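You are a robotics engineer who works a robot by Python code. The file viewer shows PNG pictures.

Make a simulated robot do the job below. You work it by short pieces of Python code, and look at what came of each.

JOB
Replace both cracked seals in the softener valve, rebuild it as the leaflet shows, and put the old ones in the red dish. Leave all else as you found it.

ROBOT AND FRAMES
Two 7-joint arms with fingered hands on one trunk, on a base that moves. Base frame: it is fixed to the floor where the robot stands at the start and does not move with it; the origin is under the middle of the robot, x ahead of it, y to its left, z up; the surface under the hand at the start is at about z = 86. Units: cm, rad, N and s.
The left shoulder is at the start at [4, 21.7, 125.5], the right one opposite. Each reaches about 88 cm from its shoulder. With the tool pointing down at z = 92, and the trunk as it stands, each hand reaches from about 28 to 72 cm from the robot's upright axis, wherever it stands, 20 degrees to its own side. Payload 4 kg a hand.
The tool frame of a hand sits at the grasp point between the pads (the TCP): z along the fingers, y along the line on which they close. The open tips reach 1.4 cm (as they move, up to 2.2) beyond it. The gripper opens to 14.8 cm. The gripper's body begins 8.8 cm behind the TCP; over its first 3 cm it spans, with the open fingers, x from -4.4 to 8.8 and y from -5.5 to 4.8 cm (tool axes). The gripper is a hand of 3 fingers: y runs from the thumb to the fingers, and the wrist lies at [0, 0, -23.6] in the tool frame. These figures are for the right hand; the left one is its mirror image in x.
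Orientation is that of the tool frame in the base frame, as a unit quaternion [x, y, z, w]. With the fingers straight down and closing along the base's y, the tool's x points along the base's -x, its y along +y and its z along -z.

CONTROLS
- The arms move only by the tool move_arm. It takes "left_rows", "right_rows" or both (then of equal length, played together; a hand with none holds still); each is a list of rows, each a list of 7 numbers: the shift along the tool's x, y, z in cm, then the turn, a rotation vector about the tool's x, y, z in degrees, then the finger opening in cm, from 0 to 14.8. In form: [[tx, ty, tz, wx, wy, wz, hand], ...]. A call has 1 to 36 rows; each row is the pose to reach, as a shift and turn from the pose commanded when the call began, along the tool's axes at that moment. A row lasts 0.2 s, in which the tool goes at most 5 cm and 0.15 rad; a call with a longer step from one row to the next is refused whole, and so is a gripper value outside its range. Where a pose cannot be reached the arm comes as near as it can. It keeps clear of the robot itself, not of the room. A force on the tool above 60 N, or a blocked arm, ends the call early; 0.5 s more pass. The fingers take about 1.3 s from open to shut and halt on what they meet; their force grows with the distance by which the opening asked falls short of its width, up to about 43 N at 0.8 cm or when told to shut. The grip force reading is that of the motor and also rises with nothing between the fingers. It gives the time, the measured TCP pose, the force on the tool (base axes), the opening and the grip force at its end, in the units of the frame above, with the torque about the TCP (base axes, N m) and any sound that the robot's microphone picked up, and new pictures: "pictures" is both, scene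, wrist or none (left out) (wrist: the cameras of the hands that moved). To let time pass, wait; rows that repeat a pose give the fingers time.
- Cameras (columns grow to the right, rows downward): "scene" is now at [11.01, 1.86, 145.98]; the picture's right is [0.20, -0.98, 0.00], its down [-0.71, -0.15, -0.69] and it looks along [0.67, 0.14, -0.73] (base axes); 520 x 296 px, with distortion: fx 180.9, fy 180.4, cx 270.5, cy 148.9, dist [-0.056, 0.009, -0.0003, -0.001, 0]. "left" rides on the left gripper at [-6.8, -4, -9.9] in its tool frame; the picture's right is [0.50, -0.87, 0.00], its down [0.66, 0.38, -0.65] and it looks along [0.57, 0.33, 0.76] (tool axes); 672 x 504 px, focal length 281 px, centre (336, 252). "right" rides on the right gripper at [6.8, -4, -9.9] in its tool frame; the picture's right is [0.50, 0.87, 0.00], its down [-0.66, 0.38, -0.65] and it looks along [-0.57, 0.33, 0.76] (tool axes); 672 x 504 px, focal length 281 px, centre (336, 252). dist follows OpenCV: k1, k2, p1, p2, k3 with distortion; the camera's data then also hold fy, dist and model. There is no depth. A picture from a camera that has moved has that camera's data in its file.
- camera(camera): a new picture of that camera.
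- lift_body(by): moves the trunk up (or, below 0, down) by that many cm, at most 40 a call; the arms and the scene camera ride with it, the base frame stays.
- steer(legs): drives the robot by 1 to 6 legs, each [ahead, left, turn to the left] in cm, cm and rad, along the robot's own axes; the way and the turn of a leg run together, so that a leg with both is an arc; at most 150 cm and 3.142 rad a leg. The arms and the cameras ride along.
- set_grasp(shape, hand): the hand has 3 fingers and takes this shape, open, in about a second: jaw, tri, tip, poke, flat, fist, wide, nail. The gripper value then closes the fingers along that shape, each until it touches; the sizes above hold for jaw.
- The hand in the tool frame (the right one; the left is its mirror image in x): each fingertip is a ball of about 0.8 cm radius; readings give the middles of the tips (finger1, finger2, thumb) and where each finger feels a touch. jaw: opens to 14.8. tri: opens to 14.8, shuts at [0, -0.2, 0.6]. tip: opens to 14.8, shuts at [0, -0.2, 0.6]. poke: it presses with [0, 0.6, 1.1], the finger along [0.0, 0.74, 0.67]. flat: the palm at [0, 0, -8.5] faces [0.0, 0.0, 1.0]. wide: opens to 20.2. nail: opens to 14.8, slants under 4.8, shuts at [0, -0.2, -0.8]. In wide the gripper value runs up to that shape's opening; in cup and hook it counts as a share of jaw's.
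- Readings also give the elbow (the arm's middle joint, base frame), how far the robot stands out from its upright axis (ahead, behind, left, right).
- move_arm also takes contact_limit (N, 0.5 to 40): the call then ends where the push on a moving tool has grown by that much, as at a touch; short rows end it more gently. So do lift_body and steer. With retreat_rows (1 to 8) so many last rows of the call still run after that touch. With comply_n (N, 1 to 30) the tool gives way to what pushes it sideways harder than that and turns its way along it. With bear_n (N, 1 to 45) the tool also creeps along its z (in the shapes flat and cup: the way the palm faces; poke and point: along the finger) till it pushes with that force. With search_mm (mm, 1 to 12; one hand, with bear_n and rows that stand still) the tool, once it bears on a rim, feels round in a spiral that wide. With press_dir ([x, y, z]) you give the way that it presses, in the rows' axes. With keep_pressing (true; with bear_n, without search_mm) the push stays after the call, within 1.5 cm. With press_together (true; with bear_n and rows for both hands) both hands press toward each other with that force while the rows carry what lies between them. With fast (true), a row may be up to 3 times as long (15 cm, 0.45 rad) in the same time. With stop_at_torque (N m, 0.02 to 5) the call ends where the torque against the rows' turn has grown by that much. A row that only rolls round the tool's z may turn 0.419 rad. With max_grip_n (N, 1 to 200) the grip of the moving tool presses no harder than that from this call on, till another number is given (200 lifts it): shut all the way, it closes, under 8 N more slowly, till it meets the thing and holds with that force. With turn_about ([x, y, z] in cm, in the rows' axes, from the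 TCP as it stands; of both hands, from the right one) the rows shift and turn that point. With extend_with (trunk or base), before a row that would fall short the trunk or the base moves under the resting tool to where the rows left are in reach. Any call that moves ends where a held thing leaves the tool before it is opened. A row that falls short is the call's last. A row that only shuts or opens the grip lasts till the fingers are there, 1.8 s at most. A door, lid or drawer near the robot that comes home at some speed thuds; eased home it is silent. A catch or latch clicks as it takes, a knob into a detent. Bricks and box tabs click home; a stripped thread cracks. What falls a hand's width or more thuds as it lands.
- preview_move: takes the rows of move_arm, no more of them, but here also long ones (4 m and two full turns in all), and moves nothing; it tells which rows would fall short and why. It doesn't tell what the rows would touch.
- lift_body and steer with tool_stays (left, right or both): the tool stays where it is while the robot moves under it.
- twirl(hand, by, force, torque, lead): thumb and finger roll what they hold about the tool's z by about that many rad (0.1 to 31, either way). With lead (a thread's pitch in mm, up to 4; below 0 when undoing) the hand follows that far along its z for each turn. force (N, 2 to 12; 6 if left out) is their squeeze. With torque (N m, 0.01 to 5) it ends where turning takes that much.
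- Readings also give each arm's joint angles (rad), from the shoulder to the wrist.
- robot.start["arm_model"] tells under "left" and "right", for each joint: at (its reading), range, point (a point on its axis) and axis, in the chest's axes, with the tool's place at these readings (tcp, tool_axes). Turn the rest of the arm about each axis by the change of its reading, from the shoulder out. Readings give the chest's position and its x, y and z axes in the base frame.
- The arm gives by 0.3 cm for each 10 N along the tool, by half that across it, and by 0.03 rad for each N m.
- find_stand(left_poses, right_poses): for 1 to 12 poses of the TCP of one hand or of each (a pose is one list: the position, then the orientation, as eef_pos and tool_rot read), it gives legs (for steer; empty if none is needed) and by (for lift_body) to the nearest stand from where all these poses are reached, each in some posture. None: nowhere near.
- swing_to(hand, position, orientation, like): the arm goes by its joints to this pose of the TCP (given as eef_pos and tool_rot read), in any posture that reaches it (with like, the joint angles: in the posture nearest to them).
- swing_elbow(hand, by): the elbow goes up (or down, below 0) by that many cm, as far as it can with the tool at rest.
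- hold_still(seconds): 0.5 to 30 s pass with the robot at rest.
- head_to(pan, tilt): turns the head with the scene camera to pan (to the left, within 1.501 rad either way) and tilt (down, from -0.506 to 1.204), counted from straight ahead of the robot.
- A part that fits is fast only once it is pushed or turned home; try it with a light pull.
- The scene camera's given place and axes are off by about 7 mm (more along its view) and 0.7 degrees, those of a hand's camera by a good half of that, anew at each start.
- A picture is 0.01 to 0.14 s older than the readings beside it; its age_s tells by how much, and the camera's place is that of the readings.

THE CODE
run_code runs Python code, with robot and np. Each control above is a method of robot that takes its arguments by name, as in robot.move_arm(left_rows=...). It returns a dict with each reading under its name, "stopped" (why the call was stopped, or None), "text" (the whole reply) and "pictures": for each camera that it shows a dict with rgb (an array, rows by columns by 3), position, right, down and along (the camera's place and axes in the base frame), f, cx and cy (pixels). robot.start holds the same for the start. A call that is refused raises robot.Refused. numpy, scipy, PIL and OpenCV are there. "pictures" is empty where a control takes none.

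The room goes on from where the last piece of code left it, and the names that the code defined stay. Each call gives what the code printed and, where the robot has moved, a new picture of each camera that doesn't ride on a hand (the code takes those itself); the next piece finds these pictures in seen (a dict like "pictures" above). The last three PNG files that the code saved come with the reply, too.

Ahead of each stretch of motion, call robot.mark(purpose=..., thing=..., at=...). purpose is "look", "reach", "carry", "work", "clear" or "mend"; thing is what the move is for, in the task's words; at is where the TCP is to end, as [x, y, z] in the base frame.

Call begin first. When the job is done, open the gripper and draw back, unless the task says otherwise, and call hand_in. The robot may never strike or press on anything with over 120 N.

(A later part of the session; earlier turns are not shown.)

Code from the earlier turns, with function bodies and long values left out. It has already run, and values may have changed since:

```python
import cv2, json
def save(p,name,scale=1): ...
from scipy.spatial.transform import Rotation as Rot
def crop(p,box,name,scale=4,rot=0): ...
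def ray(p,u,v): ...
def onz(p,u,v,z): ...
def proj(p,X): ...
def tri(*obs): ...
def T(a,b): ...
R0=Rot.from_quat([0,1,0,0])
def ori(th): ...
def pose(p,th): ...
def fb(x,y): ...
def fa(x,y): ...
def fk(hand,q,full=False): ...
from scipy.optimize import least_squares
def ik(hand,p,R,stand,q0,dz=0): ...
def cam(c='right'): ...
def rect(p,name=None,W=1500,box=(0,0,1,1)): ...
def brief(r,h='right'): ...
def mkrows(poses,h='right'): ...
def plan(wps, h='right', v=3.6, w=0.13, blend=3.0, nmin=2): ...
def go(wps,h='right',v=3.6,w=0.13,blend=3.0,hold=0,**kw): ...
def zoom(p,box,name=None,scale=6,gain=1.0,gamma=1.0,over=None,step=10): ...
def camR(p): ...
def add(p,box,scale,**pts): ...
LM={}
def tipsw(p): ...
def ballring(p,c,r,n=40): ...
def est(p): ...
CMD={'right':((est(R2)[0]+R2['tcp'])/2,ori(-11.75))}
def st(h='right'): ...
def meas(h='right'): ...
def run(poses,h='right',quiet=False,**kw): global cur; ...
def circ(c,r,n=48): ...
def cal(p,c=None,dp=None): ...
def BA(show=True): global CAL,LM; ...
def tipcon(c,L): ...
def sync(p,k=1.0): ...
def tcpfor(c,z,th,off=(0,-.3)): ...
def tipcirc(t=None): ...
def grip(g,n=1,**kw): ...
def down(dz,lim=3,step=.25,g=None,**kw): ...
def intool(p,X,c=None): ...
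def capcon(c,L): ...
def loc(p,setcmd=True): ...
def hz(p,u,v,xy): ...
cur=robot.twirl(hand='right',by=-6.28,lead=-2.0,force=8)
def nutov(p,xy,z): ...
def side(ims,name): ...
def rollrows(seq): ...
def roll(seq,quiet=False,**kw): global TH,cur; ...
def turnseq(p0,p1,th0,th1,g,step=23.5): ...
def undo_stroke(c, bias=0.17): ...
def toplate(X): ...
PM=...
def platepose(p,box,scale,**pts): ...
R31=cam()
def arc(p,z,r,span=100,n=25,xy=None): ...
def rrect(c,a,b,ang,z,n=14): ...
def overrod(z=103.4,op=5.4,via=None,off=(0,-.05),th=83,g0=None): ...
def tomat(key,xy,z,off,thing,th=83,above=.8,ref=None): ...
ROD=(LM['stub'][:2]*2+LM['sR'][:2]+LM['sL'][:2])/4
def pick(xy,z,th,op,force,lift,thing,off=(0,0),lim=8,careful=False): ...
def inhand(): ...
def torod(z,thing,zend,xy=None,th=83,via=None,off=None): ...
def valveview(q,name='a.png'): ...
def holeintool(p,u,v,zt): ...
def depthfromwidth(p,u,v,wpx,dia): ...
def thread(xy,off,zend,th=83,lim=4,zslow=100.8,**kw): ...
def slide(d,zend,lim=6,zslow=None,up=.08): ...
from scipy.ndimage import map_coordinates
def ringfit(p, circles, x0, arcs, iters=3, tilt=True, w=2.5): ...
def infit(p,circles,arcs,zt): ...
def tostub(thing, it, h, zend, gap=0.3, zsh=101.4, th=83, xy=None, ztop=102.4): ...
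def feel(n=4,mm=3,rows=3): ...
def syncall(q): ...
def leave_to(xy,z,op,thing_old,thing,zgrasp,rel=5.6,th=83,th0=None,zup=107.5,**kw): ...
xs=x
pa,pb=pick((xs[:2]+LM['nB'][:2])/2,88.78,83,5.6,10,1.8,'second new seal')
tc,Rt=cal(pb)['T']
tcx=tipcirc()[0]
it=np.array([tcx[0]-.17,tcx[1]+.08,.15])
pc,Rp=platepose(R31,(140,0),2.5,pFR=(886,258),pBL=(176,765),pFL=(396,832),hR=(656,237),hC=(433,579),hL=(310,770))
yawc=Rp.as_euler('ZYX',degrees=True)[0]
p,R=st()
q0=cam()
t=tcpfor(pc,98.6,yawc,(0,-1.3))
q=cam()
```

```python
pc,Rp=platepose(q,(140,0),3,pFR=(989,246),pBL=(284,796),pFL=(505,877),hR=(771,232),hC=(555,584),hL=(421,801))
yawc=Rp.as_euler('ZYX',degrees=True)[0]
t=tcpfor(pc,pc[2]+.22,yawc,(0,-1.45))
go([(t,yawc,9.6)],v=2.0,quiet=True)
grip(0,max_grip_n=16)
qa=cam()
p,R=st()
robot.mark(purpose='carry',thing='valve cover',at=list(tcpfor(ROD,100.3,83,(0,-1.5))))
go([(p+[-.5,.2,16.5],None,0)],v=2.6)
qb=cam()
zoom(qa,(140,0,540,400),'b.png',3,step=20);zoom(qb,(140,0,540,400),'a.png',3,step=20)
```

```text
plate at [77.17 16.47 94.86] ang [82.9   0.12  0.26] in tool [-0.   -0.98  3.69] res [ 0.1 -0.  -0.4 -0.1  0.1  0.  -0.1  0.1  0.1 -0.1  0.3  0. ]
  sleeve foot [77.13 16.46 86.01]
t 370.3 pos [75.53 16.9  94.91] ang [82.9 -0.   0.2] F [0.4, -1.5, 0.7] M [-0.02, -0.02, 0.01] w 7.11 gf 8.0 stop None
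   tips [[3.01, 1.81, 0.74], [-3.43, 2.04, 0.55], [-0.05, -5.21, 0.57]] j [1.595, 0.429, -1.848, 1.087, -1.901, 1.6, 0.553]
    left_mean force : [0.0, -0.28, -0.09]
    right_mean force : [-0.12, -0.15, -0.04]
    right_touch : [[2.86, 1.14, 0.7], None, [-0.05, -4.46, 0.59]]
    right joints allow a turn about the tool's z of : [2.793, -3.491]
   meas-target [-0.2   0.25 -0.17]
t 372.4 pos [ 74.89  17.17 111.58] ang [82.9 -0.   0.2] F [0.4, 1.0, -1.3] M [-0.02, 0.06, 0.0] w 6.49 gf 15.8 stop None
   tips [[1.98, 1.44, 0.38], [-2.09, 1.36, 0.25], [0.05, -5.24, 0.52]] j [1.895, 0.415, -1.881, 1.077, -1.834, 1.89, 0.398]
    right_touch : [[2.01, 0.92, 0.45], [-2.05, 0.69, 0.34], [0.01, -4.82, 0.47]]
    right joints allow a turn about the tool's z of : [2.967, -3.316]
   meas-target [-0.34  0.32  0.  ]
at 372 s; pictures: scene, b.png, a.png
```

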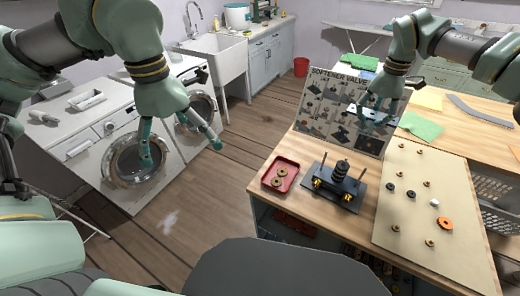

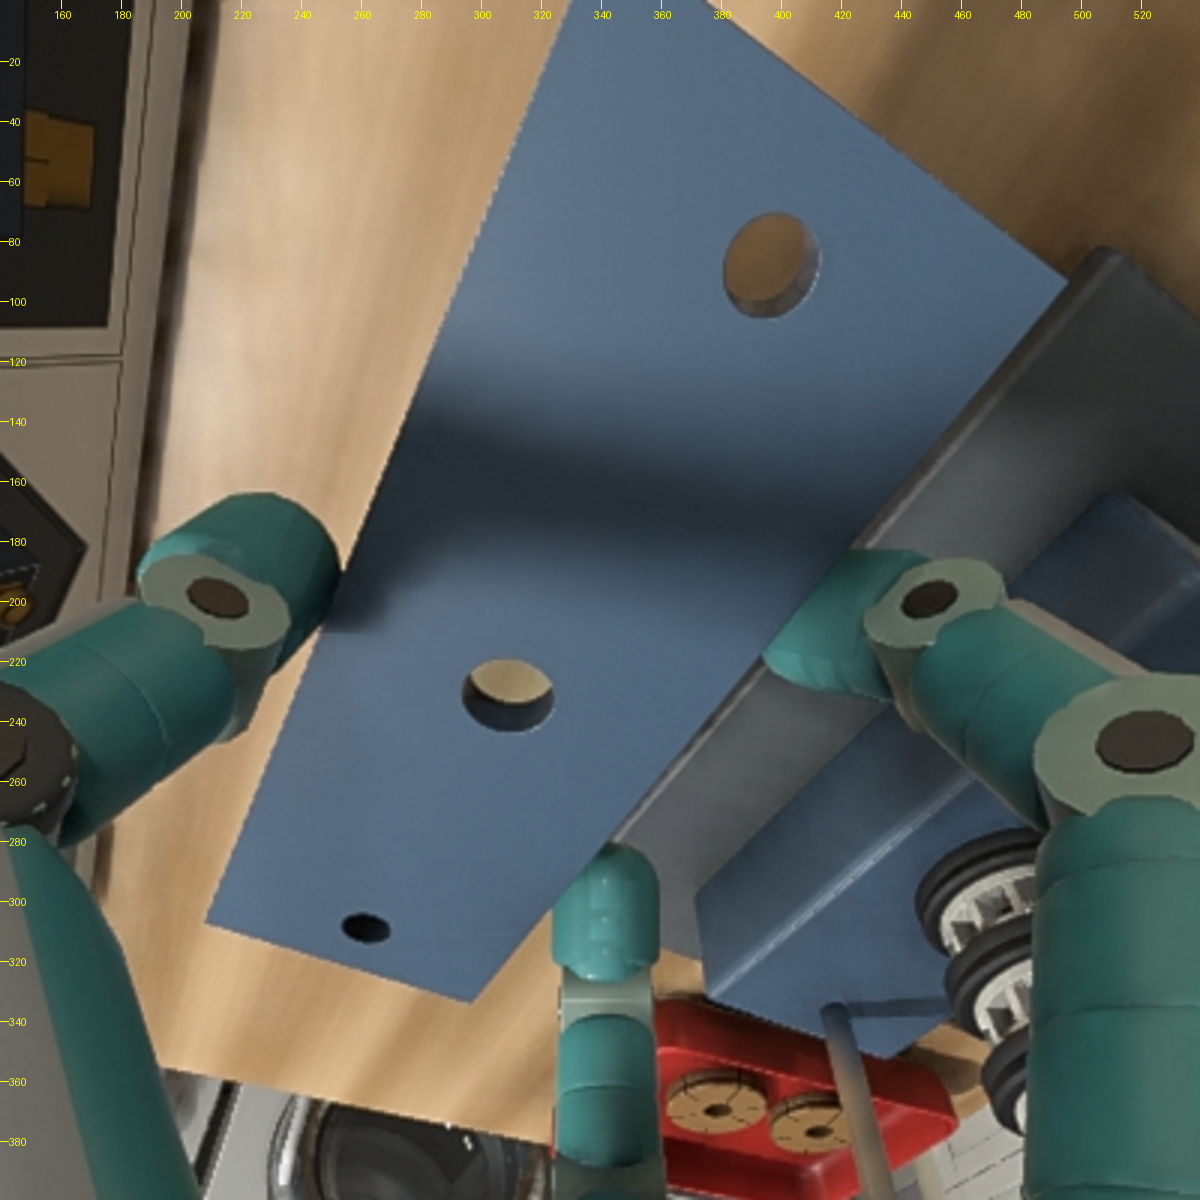

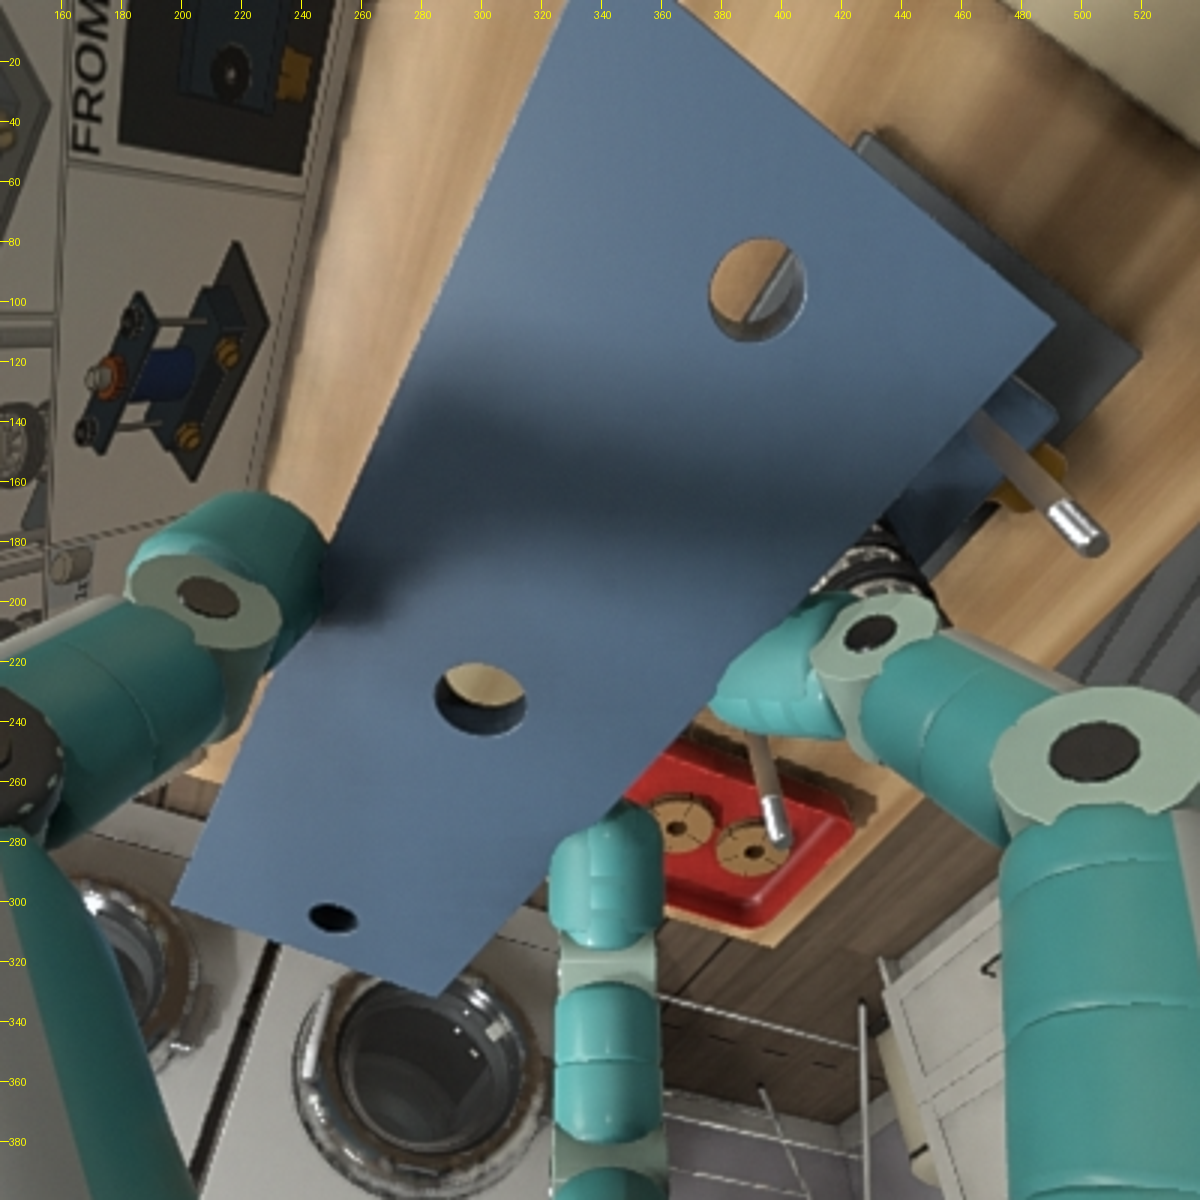

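```python
def platemodel(L=7.77,W=2.78,S=6.365,rh=.52,rc=.7):
    P=[];T=[]
    for s in np.linspace(-L+.3,L-.3,60):
        P+=[(s,W,0),(s,-W,0)];T+=[(1,0,0)]*2
    for s in np.linspace(-W+.3,W-.3,20):
        P+=[(L,s,0),(-L,s,0)];T+=[(0,1,0)]*2
    for cx,r in((-S,rh),(S,rh),(0,rc)):
        for a in np.linspace(0,2*np.pi,24,endpoint=False):
            P.append((cx+r*np.cos(a),r*np.sin(a),0));T.append((-np.sin(a),np.cos(a),0))
    return np.array(P),np.array(T)
def platefit(p,pc,Rp,iters=4,holes=True,w0=3,**kw):
    q=cal(p);g=cv2.GaussianBlur(p['rgb'].astype(np.float32),(0,0),.6);P,T=platemodel(**kw)
    if not holes: P,T=P[:160],T[:160]
    x=np.r_[pc,0,0,0]
    pts=lambda x,P_:proj(q,x[:3]+(Rot.from_rotvec(x[3:])*Rp).apply(P_))
    for it in range(iters):
        uv=pts(x,P);Tt=pts(x,P+.01*T)-uv;N=np.c_[-Tt[:,1],Tt[:,0]];N/=np.linalg.norm(N,axis=1)[:,None]
        ww=w0 if it<2 else 1.5;s=np.arange(-ww,ww+.01,.1);Sx=uv[:,None,:]+s[None,:,None]*N[:,None,:]
        I=np.stack([map_coordinates(g[...,c],[Sx[...,1],Sx[...,0]],order=3) for c in range(3)],-1)
        G=np.linalg.norm(np.gradient(I,axis=1),axis=-1);k=G.argmax(1);E=Sx[np.arange(len(k)),k]
        ok=(k>0)&(k<len(s)-1)&(uv[:,1]>4)&(uv[:,1]<500)&(G.max(1)>.8)
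        r=least_squares(lambda x:(((pts(x,P)-E)*N).sum(1))[ok],x,loss='cauchy',f_scale=.3,x_scale='jac');x=r.x
    R_=Rot.from_rotvec(x[3:])*Rp;tc,Rt=q['T']
    print('plate',x[:3].round(2),'ang',R_.as_euler('ZYX',degrees=True).round(2),'in tool',Rt.inv().apply(x[:3]-tc).round(2),'med',np.median(np.abs(r.fun)).round(2),ok.sum(),'foot',(x[:3]+R_.apply([0,0,-8.6])).round(2))
    return x[:3],R_,pts(x,P)[ok]
print('standing on the table:');_=platefit(q,pc,Rp)
pc2,Rp2=platepose(qb,(140,0),3,pFR=(1056,324),pBL=(172,903),pFL=(438,997),hR=(757,290),hC=(480,699),hL=(333,917))
pc2,Rp2,uv=platefit(qb,pc2,Rp2)
zoom(qb,(170,0,520,350),'a.png',3.5,over=[uv],step=20)
```

```text
standing on the table:
plate [77.18 16.49 94.91] ang [82.93  0.32  0.7 ] in tool [-0.02 -0.99  3.65] med 0.2 223 foot [77.07 16.45 86.31]
plate at [ 76.93  17.14 111.57] ang [81.42  2.5   2.19] in tool [-0.31 -1.94 -0.1 ] res [ 0.1 -0.6 -0.1 -0.2 -0.7 -0.  -0.2  0.5  0.4  0.2  0.4  0. ]
  sleeve foot [ 76.54  16.81 102.74]
plate [ 76.93  17.15 111.6 ] ang [81.37  2.46  2.15] in tool [-0.32 -1.94 -0.12] med 0.29 194 foot [ 76.55  16.83 103.01]
at 372 s; pictures: a.png
```

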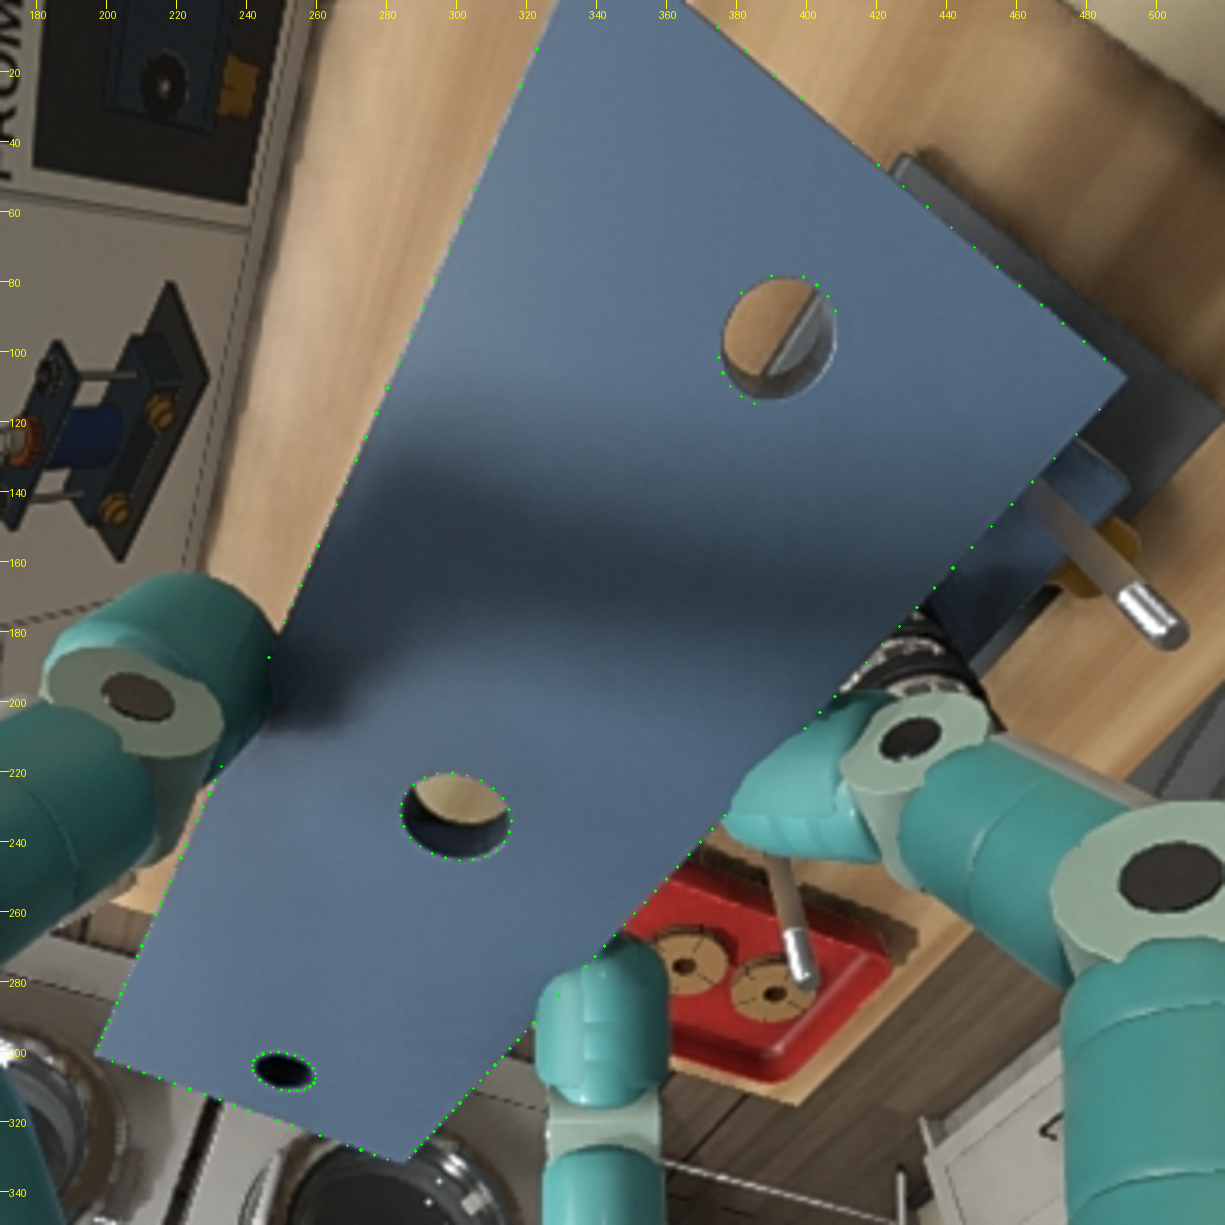

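```python
YAW=np.degrees(np.arctan2(*(LM['sL']-LM['sR'])[[1,0]]));print(YAW)
def rel_plate(p,pc,Rp,bias=(0,.2,.4)):
    e=Rp.as_euler('ZYX',degrees=True)-np.array(bias);Rp=Rot.from_euler('ZYX',e,degrees=True)
    tc,Rt=cal(p)['T'];return Rt.inv().apply(pc-tc),Rt.inv()*Rp
def tool_for_plate(z,rel,xy=None):
    xy=ROD if xy is None else xy
    Rt=Rot.from_euler('z',YAW,degrees=True)*rel[1].inv();return np.r_[xy,z]-Rt.apply(rel[0]),Rt
REL=rel_plate(qb,pc2,Rp2)
syncall(qb)
t1,Rt1=tool_for_plate(112.3,REL);t2,_=tool_for_plate(108.3,REL);print(t1,(Rt1*R0.inv()).as_euler('zyx',degrees=True))
go([(t1,Rt1,0)],v=2.8,quiet=True)
n=9;run([(t1+(t2-t1)*(i+1)/n,Rt1,0) for i in range(n)]+[(t2,Rt1,0)],contact_limit=3.5)
qc=cam()
tc,Rt=cal(qc)['T'];pc3,Rp3,uv=platefit(qc,tc+Rt.apply(REL[0]),Rt*REL[1])
zoom(qc,(170,0,520,350),'a.png',3.5,over=[uv,proj(cal(qc),np.array([LM[k] for k in('sR','sL','stub','bFR','bFL','kBR')]))],step=20)
S3_=cam('scene');zoom(S3_,(295,110,395,220),'b.png',9)
```

```text
82.88581166653297
[ 61.31657528  20.05314275 112.10304493] [84.60985047 -1.99410792  2.06237116]
t 376.7 pos [ 61.39  20.17 108.12] ang [84.5 -2.1  1.8] F [0.4, 0.0, -1.5] M [0.02, 0.03, -0.01] w 6.45 gf 15.9 stop None
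   tips [[1.96, 1.4, 0.4], [-2.27, 1.3, 0.36], [0.05, -5.24, 0.52]] j [1.861, 0.569, -1.752, 1.794, -1.918, 1.758, 1.019]
    right_touch : [[1.93, 0.87, 0.39], [-2.19, 0.66, 0.44], [-0.05, -4.81, 0.52]]
    right joints allow a turn about the tool's z of : [2.443, -4.014]
   meas-target [0.07 0.12 0.02]
plate [ 63.35  20.12 108.26] ang [82.62  1.8  -0.39] in tool [-0.35 -1.95 -0.12] med 0.3 193 foot [63.37 19.84 99.67]
at 377 s; pictures: scene, a.png, b.png
```

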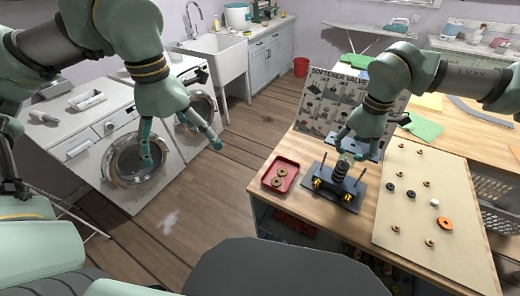

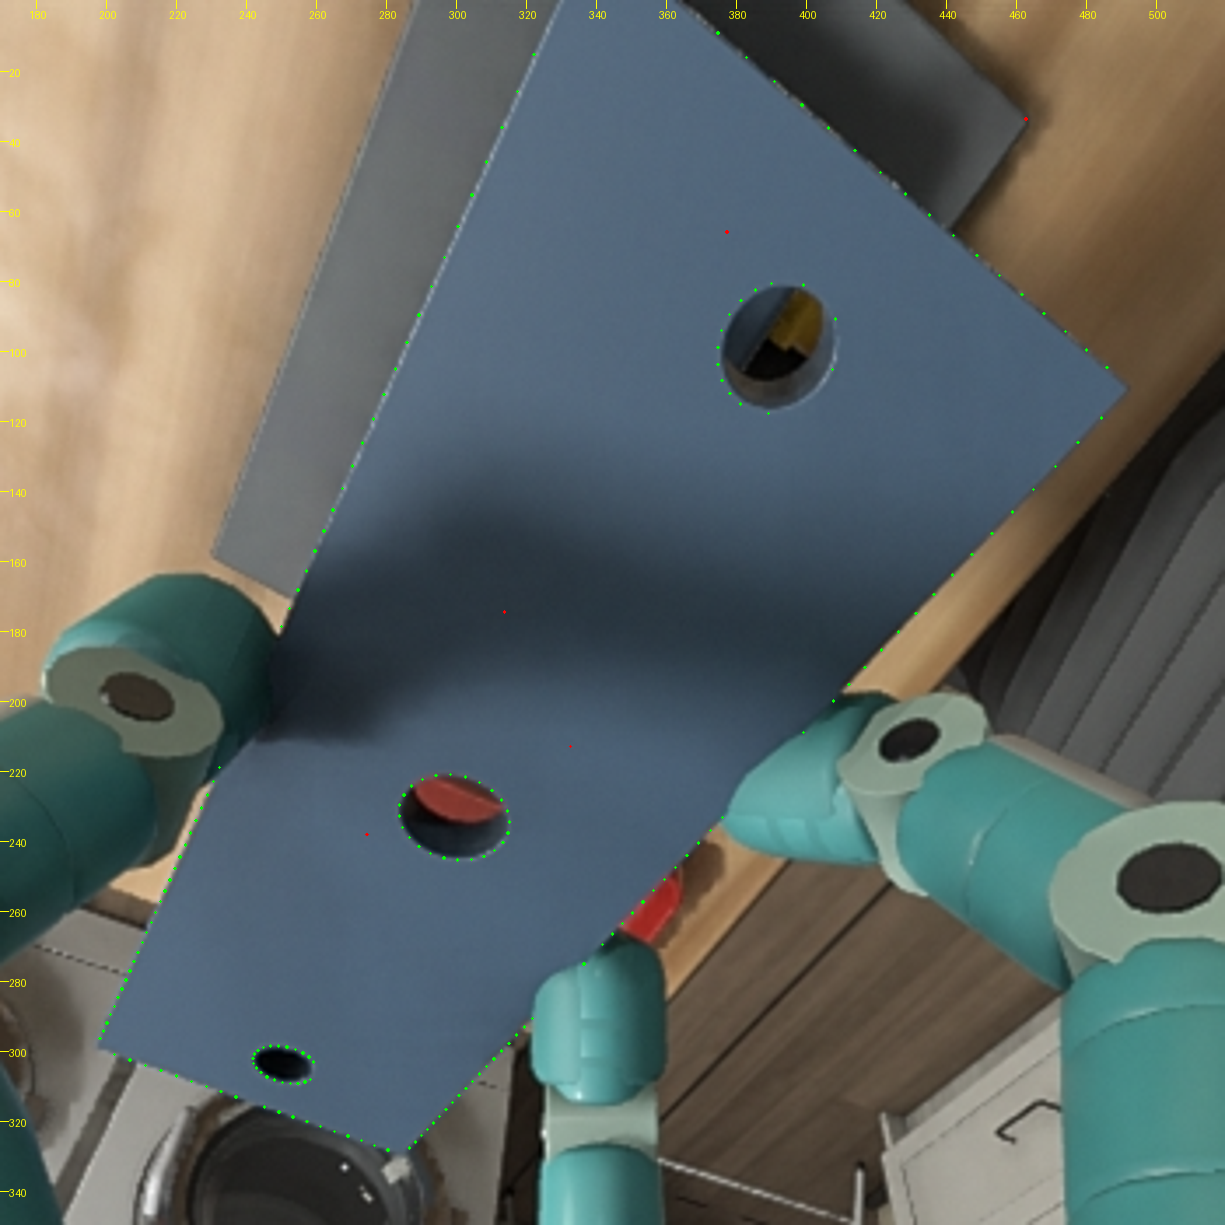

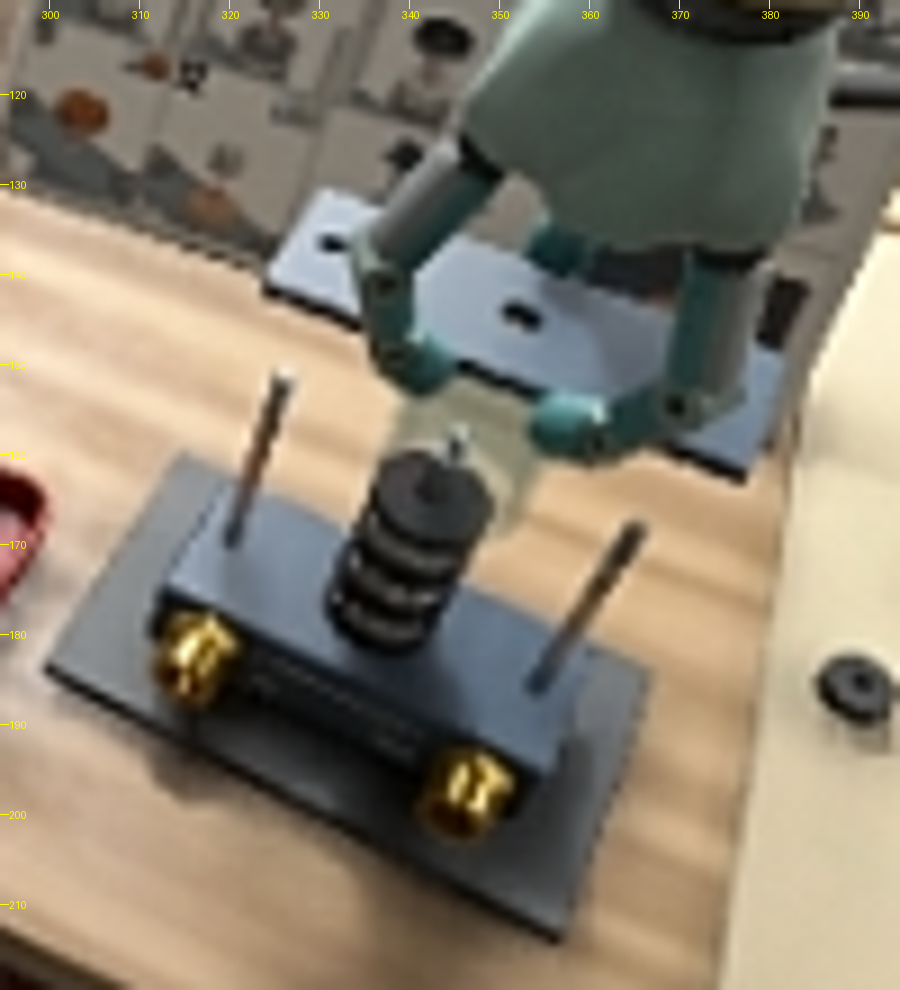

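```python
REL=rel_plate(qc,pc3,Rp3);syncall(qc)
t1,Rt1=tool_for_plate(108.15,REL);print(t1,(Rt1*R0.inv()).as_euler('zyx',degrees=True))
zs=[0,-.15,-.4,-.65,-.9]+list(-np.arange(1.3,4.9,.45))
run([(t1+[0,0,z],Rt1,0) for z in zs],contact_limit=4)
def plateview(name='a.png'):
    global qd,pc4,Rp4
    qd=cam();tc,Rt=cal(qd)['T'];pc4,Rp4,uv=platefit(qd,tc+Rt.apply(REL[0]),Rt*REL[1],w0=5,iters=5)
    zoom(qd,(170,0,520,350),name,3.5,over=[uv,proj(cal(qd),np.array([LM[k] for k in('sR','sL','stub','bFR','bFL','kBR')]))],step=20)
plateview()
```

```text
[ 61.30170785  20.02599013 107.9727262 ] [84.70361078 -1.46948818  3.41701828]
t 380.1 pos [ 61.22  19.96 103.05] ang [84.9 -1.4  3.8] F [1.5, 0.1, -2.4] M [-0.04, -0.12, -0.03] w 5.94 gf 16.4 stop None
   tips [[1.53, 1.25, 0.17], [-1.83, 1.18, 0.25], [-0.08, -4.8, 0.57]] j [1.749, 0.597, -1.756, 1.82, -1.969, 1.658, 1.066]
    right_touch : [[1.55, 1.03, 0.19], [-1.94, 1.07, 0.44], [-0.01, -4.6, 0.61]]
    right joints allow a turn about the tool's z of : [2.443, -4.014]
   meas-target [-0.08 -0.07 -0.02]
plate [ 63.21  19.95 103.24] ang [83.4  -0.82  1.82] in tool [-0.23 -1.84 -0.25] med 0.29 147 foot [62.95 20.1  94.64]
at 380 s; pictures: scene, a.png
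```

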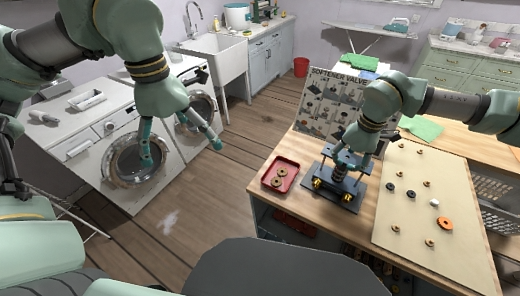

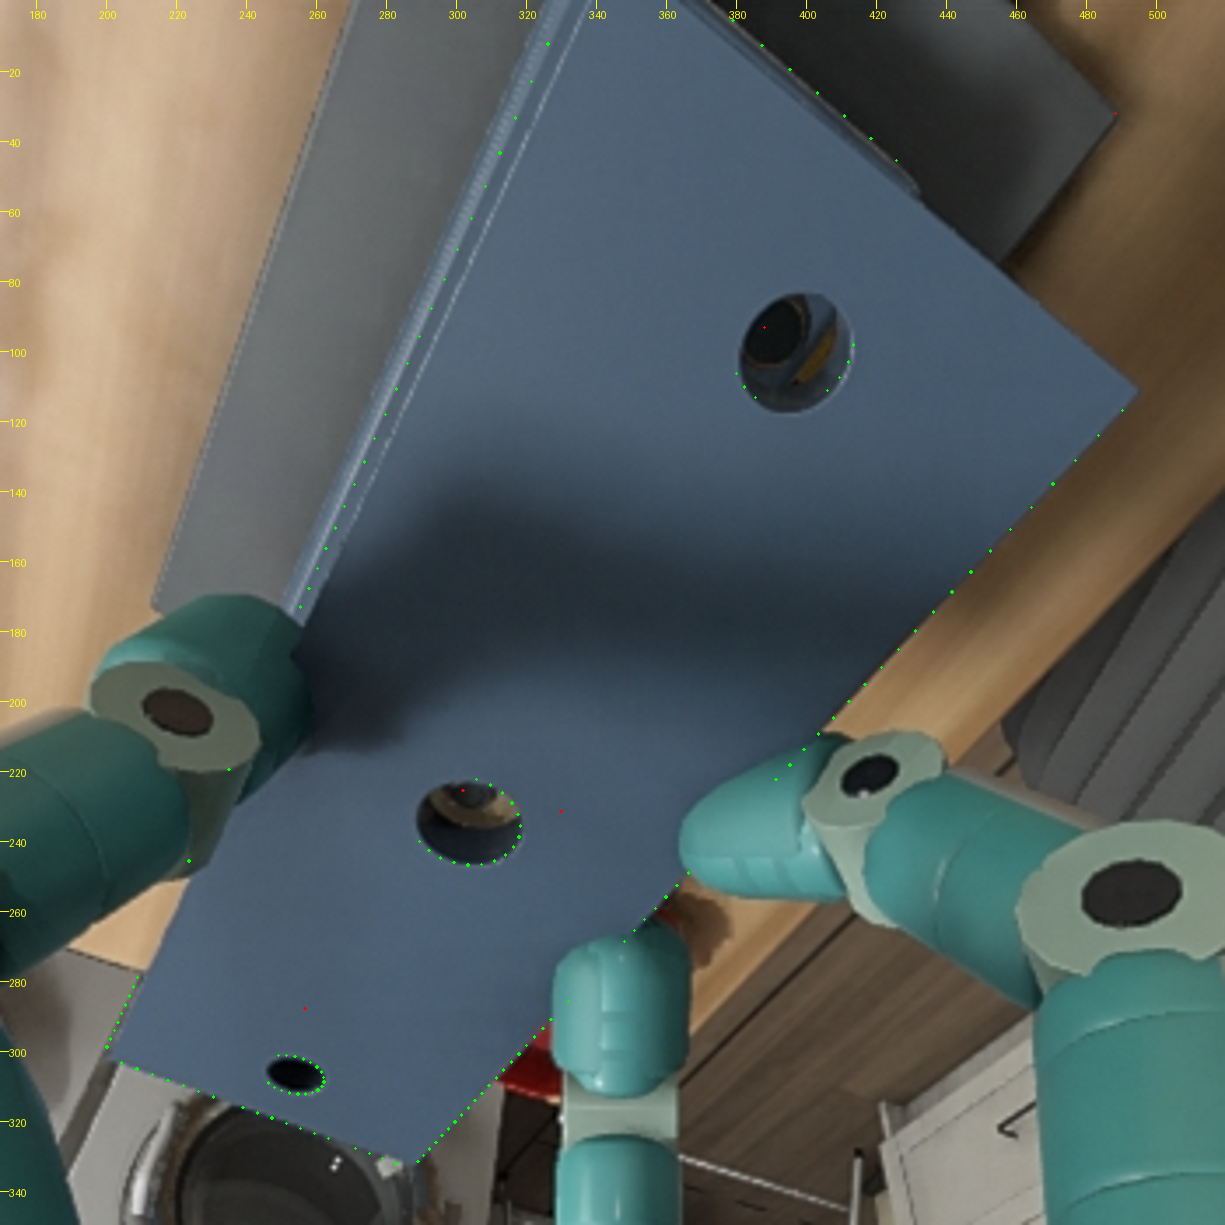

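```python
add(qd,(170,0),3.5,sR=(775,332),bFR=(1117,115),stub=(472,792))
loc(qd,False)
pc4,Rp4=platepose(qd,(170,0),3.5,pFR=(1139,391),pBL=(108,1060),pFL=(411,1167),hR=(796,353),hC=(469,823),hL=(296,1075))
for k,s in(('hR','sR'),('hC','stub'),('hL','sL')):
    X=pc4+Rp4.apply(np.array(PM[k])+[0,0,-.6]);print(k,X.round(2),(LM[s]-X).round(2))
_=platefit(qd,pc4,Rp4,w0=1.5)
```

```text
loc [ 61.47  19.9  102.98] [84.82 -1.35  3.65] res [-0.2 -0.1  0.4  0.2 -0.2 -0.1]
plate at [ 63.23  20.06 103.12] ang [83.06 -1.53  1.05] in tool [-0.32 -1.74 -0.08] res [ 0.1 -0.3 -0.5 -0.4  0.4  0.1 -0.2  0.4  0.4 -0.  -0.1  0.1]
  sleeve foot [63.1  20.31 94.27]
hR [ 62.45  13.76 102.35] [ 0.03  0.1  -0.52]
hC [ 63.22  20.08 102.52] [ 0.06  0.1  -0.14]
hL [ 63.99  26.39 102.69] [ 0.07  0.12 -0.88]
plate [ 63.23  20.08 103.15] ang [83.33 -1.09  0.82] in tool [-0.35 -1.74 -0.12] med 0.31 184 foot [63.13 20.26 94.56]
at 380 s; pictures: none, as the robot has not moved
```

```python
REL=rel_plate(qd,pc4,Rp4,bias=(0,-.2,.3))
tc,Rt=cal(qd)['T'];CMD['right']=(tc.copy(),Rt)
t1,Rt1=tool_for_plate(103.1,REL);print(t1,tc,(Rt1*R0.inv()).as_euler('zyx',degrees=True))
zs=[0,-.1]+list(-np.arange(.3,3.5,.25))
run([(t1+[0,0,z],Rt1,0) for z in zs],contact_limit=4.5)
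qd=cam();zoom(qd,(170,0,520,350),'a.png',3.5,over=[proj(cal(qd),np.array([LM[k] for k in('sR','sL','stub','bFR','pFR','pBL','pFL')]))],step=20)
```

```text
[ 61.51478355  20.02473823 102.94979366] [ 61.47232361  19.90163064 102.98258439] [84.67285324 -1.94187197  2.2354292 ]
t 382.2 pos [ 61.32  20.16 102.21] ang [84.9 -2.2  2.2] F [1.0, 1.3, -2.3] M [0.02, -0.01, 0.0] w 5.68 gf 15.9 stop stopped in row 8 (right hand): the force on the tool changed by as much as was asked; the commanded pose now lies on the row's line, as far along as the tool got
   tips [[1.11, 1.1, 0.09], [-1.48, 1.15, 0.15], [-0.08, -4.8, 0.57]] j [1.744, 0.576, -1.773, 1.82, -1.995, 1.662, 1.084]
    right_touch : [[1.16, 0.92, 0.23], [-1.65, 0.89, 0.3], [0.02, -4.67, 0.63]]
    right joints allow a turn about the tool's z of : [2.443, -4.014]
    stopped in row 8 (right hand) : the force on the tool changed by as much as was asked; the commanded pose now lies on the row's line, as far along as the tool got
   meas-target [-0.19  0.14  2.56]
at 382 s; pictures: scene, a.png
```

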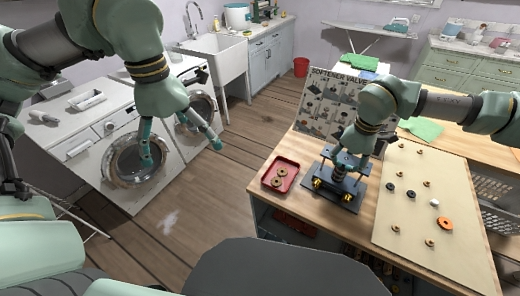

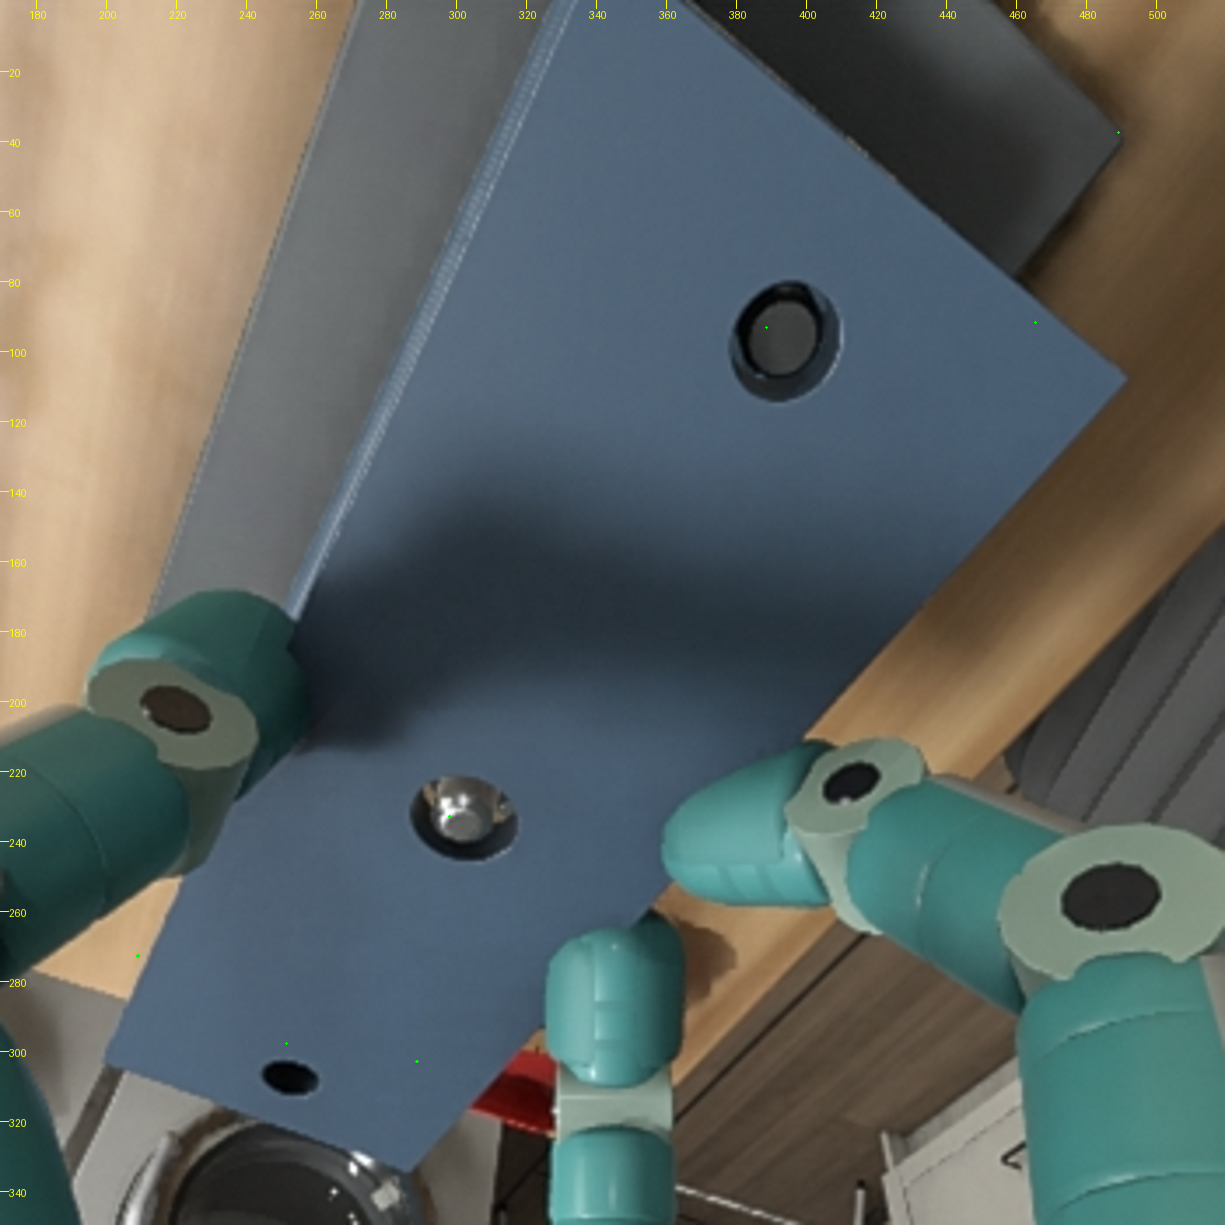

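```python
add(qd,(170,0),3.5,sR=(783,338),bFR=(1124,139),stub=(459,823))
loc(qd,False)
pc4,Rp4=platepose(qd,(170,0),3.5,pFR=(1128,378),pBL=(103,1061),pFL=(408,1173),hR=(786,341),hC=(464,818),hL=(290,1077))
for k,s in(('hR','sR'),('hC','stub'),('hL','sL')):
    X=pc4+Rp4.apply(np.array(PM[k])+[0,0,-.5]);print(k,X.round(2),(LM[s]-X).round(2))
pc5,Rp5,_=platefit(qd,pc4,Rp4,w0=1.5)
for k,s in(('hR','sR'),('hC','stub'),('hL','sL')):
    X=pc5+Rp5.apply(np.array(PM[k])+[0,0,-.5]);print(k,X.round(2),(LM[s]-X).round(2))
side([zoom(qd,b,None,12,gamma=.6) for b in((372,76,412,116),(282,213,322,253),(232,287,272,327))],'a.png')
```

```text
loc [ 61.39  20.01 102.14] [84.96 -2.01  2.27] res [-0.4 -0.1  0.2 -0.2  0.4  0. ]
plate at [ 63.23  20.16 102.27] ang [83.34 -1.22  1.24] in tool [-0.31 -1.82 -0.05] res [ 0.1 -0.3 -0.5 -0.3  0.1  0.1 -0.2  0.4  0.4 -0.   0.2  0.1]
  sleeve foot [63.06 20.37 93.42]
hR [ 62.48  13.85 101.63] [-0.01  0.02  0.2 ]
hC [ 63.22  20.17 101.77] [0.05 0.01 0.61]
hL [ 63.96  26.49 101.9 ] [ 0.1   0.02 -0.1 ]
plate [ 63.22  20.17 102.28] ang [83.35 -1.18  0.74] in tool [-0.32 -1.8  -0.07] med 0.21 185 foot [63.13 20.36 93.68]
hR [ 62.47  13.86 101.65] [0.   0.01 0.18]
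hC [ 63.21  20.18 101.78] [ 0.06 -0.    0.6 ]
hL [ 63.95  26.5  101.91] [ 0.11  0.01 -0.1 ]
at 382 s; pictures: a.png
```

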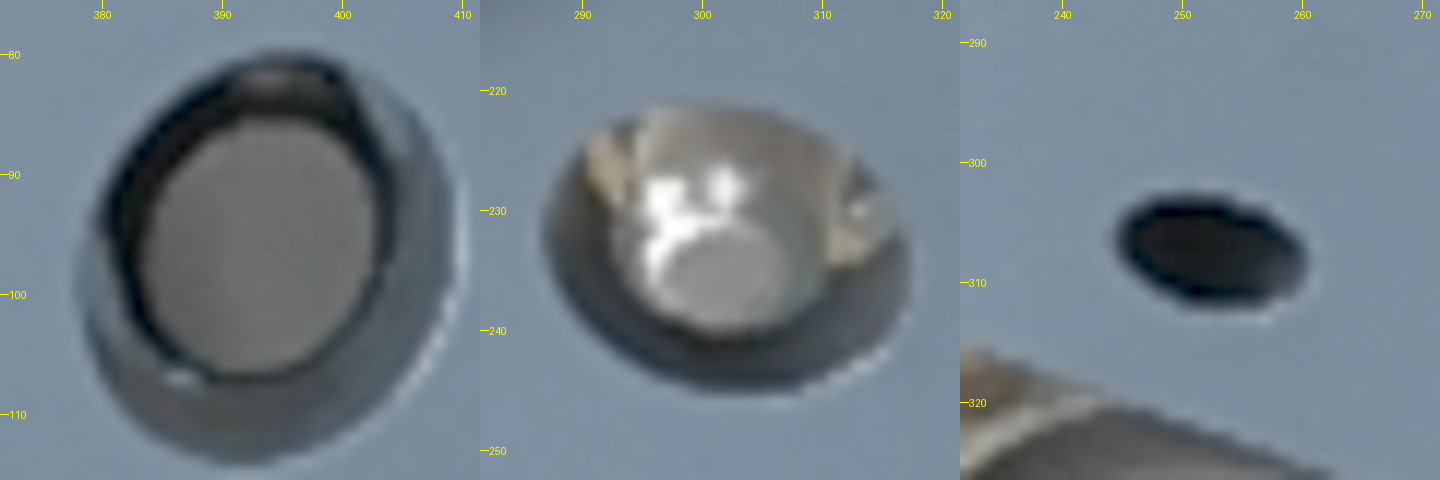

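```python
p,R=cal(qd)['T'][0].copy(),st()[1];CMD['right']=(p,R)
Rz=Rot.from_euler('z',-.65,degrees=True);c=np.r_[LM['sR'][:2],p[2]]
t1=c+Rz.apply(p-c);R1_=Rz*R
zs=[.05,-.05]+list(-np.arange(.25,2.7,.22))
run([(t1+[0,0,z],R1_,0) for z in zs],contact_limit=5)
qd=cam();zoom(qd,(170,0,520,350),'a.png',3.5,over=[proj(cal(qd),np.array([LM[k] for k in('sR','sL','stub','bFR','pFR','pBL','pFL')]))],step=20)
```

```text
t 384.9 pos [ 61.41  20.17 100.93] ang [84.2 -2.1  2.2] F [-0.6, -0.4, -0.3] M [-0.03, 0.0, -0.03] w 5.73 gf 16.1 stop stopped in row 11 (right hand): the force on the tool changed by as much as was asked; the commanded pose now lies on the row's line, as far along as the tool got
   tips [[1.09, 1.11, 0.23], [-1.48, 1.15, 0.15], [0.04, -4.93, 0.55]] j [1.717, 0.572, -1.778, 1.813, -2.012, 1.648, 1.103]
    right_touch : [[0.98, 0.89, 0.13], [-1.5, 0.84, 0.31], [0.04, -4.64, 0.62]]
    right joints allow a turn about the tool's z of : [2.443, -4.189]
    stopped in row 11 (right hand) : the force on the tool changed by as much as was asked; the commanded pose now lies on the row's line, as far along as the tool got
   meas-target [-0.05  0.14  1.46]
at 385 s; pictures: scene, a.png
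```

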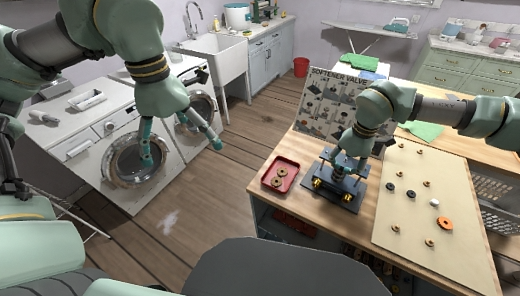

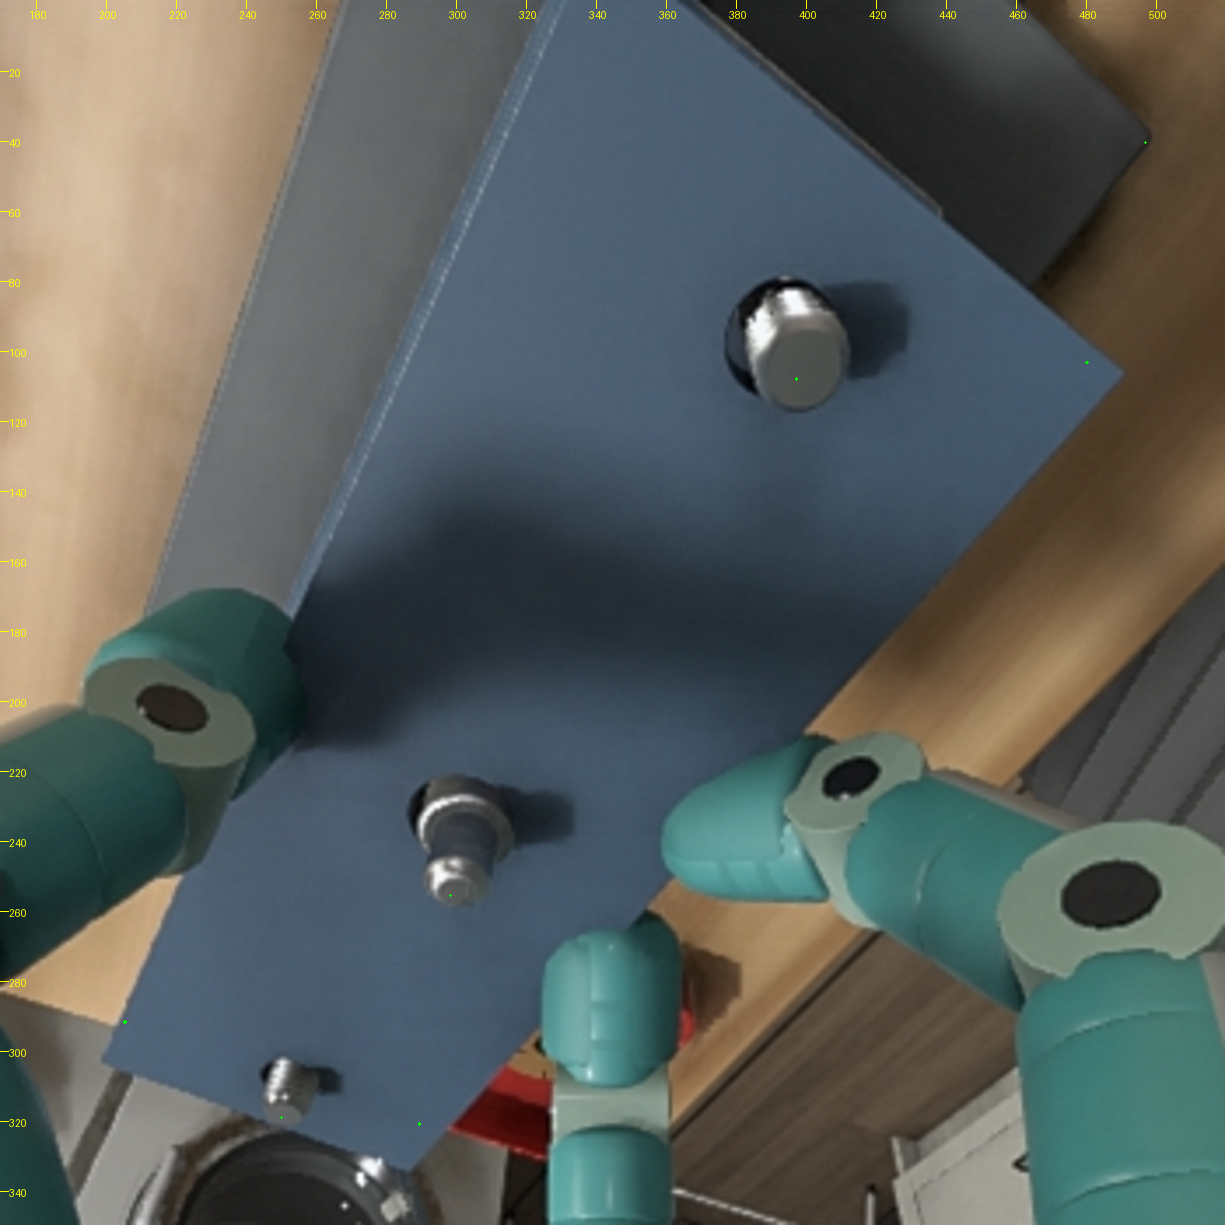

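```python
add(qd,(170,0),3.5,sR=(802,368),bFR=(1150,137),stub=(454,891),sL=(286,1113))
loc(qd,False)
pc4,Rp4=platepose(qd,(170,0),3.5,pFR=(1125,373),pBL=(102,1059),pFL=(409,1171),hC=(461,817))
pc5,Rp5,_=platefit(qd,pc4,Rp4,w0=1.5)
REL=rel_plate(qd,pc5,Rp5,bias=(0,.1,.2))
tc,Rt=cal(qd)['T'];CMD['right']=(tc.copy(),Rt)
t1,Rt1=tool_for_plate(pc5[2],REL);print(t1,tc,(Rt1*R0.inv()).as_euler('zyx',degrees=True))
zs=[.08,0]+list(-np.arange(.2,1.6,.2))
run([(t1+[0,0,z],Rt1,0) for z in zs],contact_limit=5)
qd=cam();zoom(qd,(170,0,520,350),'a.png',3.5,over=[proj(cal(qd),np.array([LM[k] for k in('sR','sL','stub','bFR','pFR','pBL','pFL')]))],step=20)
```

```text
loc [ 61.48  20.09 100.89] [84.26 -1.91  2.05] res [ 0.2  0.2 -0.2 -0.1  0.1 -0.4 -0.5  0.1]
plate at [ 63.36  20.22 101.02] ang [82.99 -0.57  1.35] in tool [-0.32 -1.87 -0.07] res [-0.  -0.1 -0.1 -0.1 -0.  -0.   0.1  0.2]
  sleeve foot [63.17 20.33 92.17]
plate [ 63.33  20.22 101.04] ang [82.91 -0.9   0.55] in tool [-0.32 -1.84 -0.08] med 0.22 174 foot [63.27 20.37 92.44]
[ 61.41314716  20.04506561 100.88393168] [ 61.47597734  20.08988286 100.88876551] [84.23683192 -2.13307244  1.00782994]
t 387.3 pos [61.3  20.11 99.86] ang [84.2 -2.6  0.9] F [-0.4, -0.1, 1.6] M [-0.03, 0.01, 0.09] w 5.69 gf 16.2 stop stopped in row 9 (right hand): the force on the tool changed by as much as was asked; the commanded pose now lies on the row's line, as far along as the tool got
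   tips [[1.15, 1.06, 0.18], [-1.48, 1.15, 0.15], [0.04, -4.93, 0.55]] j [1.707, 0.562, -1.794, 1.817, -2.035, 1.646, 1.119]
    right_touch : [[1.27, 0.88, 0.16], [-1.6, 0.93, 0.4], [-0.04, -4.69, 0.62]]
    right joints allow a turn about the tool's z of : [2.443, -4.189]
    stopped in row 9 (right hand) : the force on the tool changed by as much as was asked; the commanded pose now lies on the row's line, as far along as the tool got
   meas-target [-0.11  0.06  0.38]
at 387 s; pictures: scene, a.png
```

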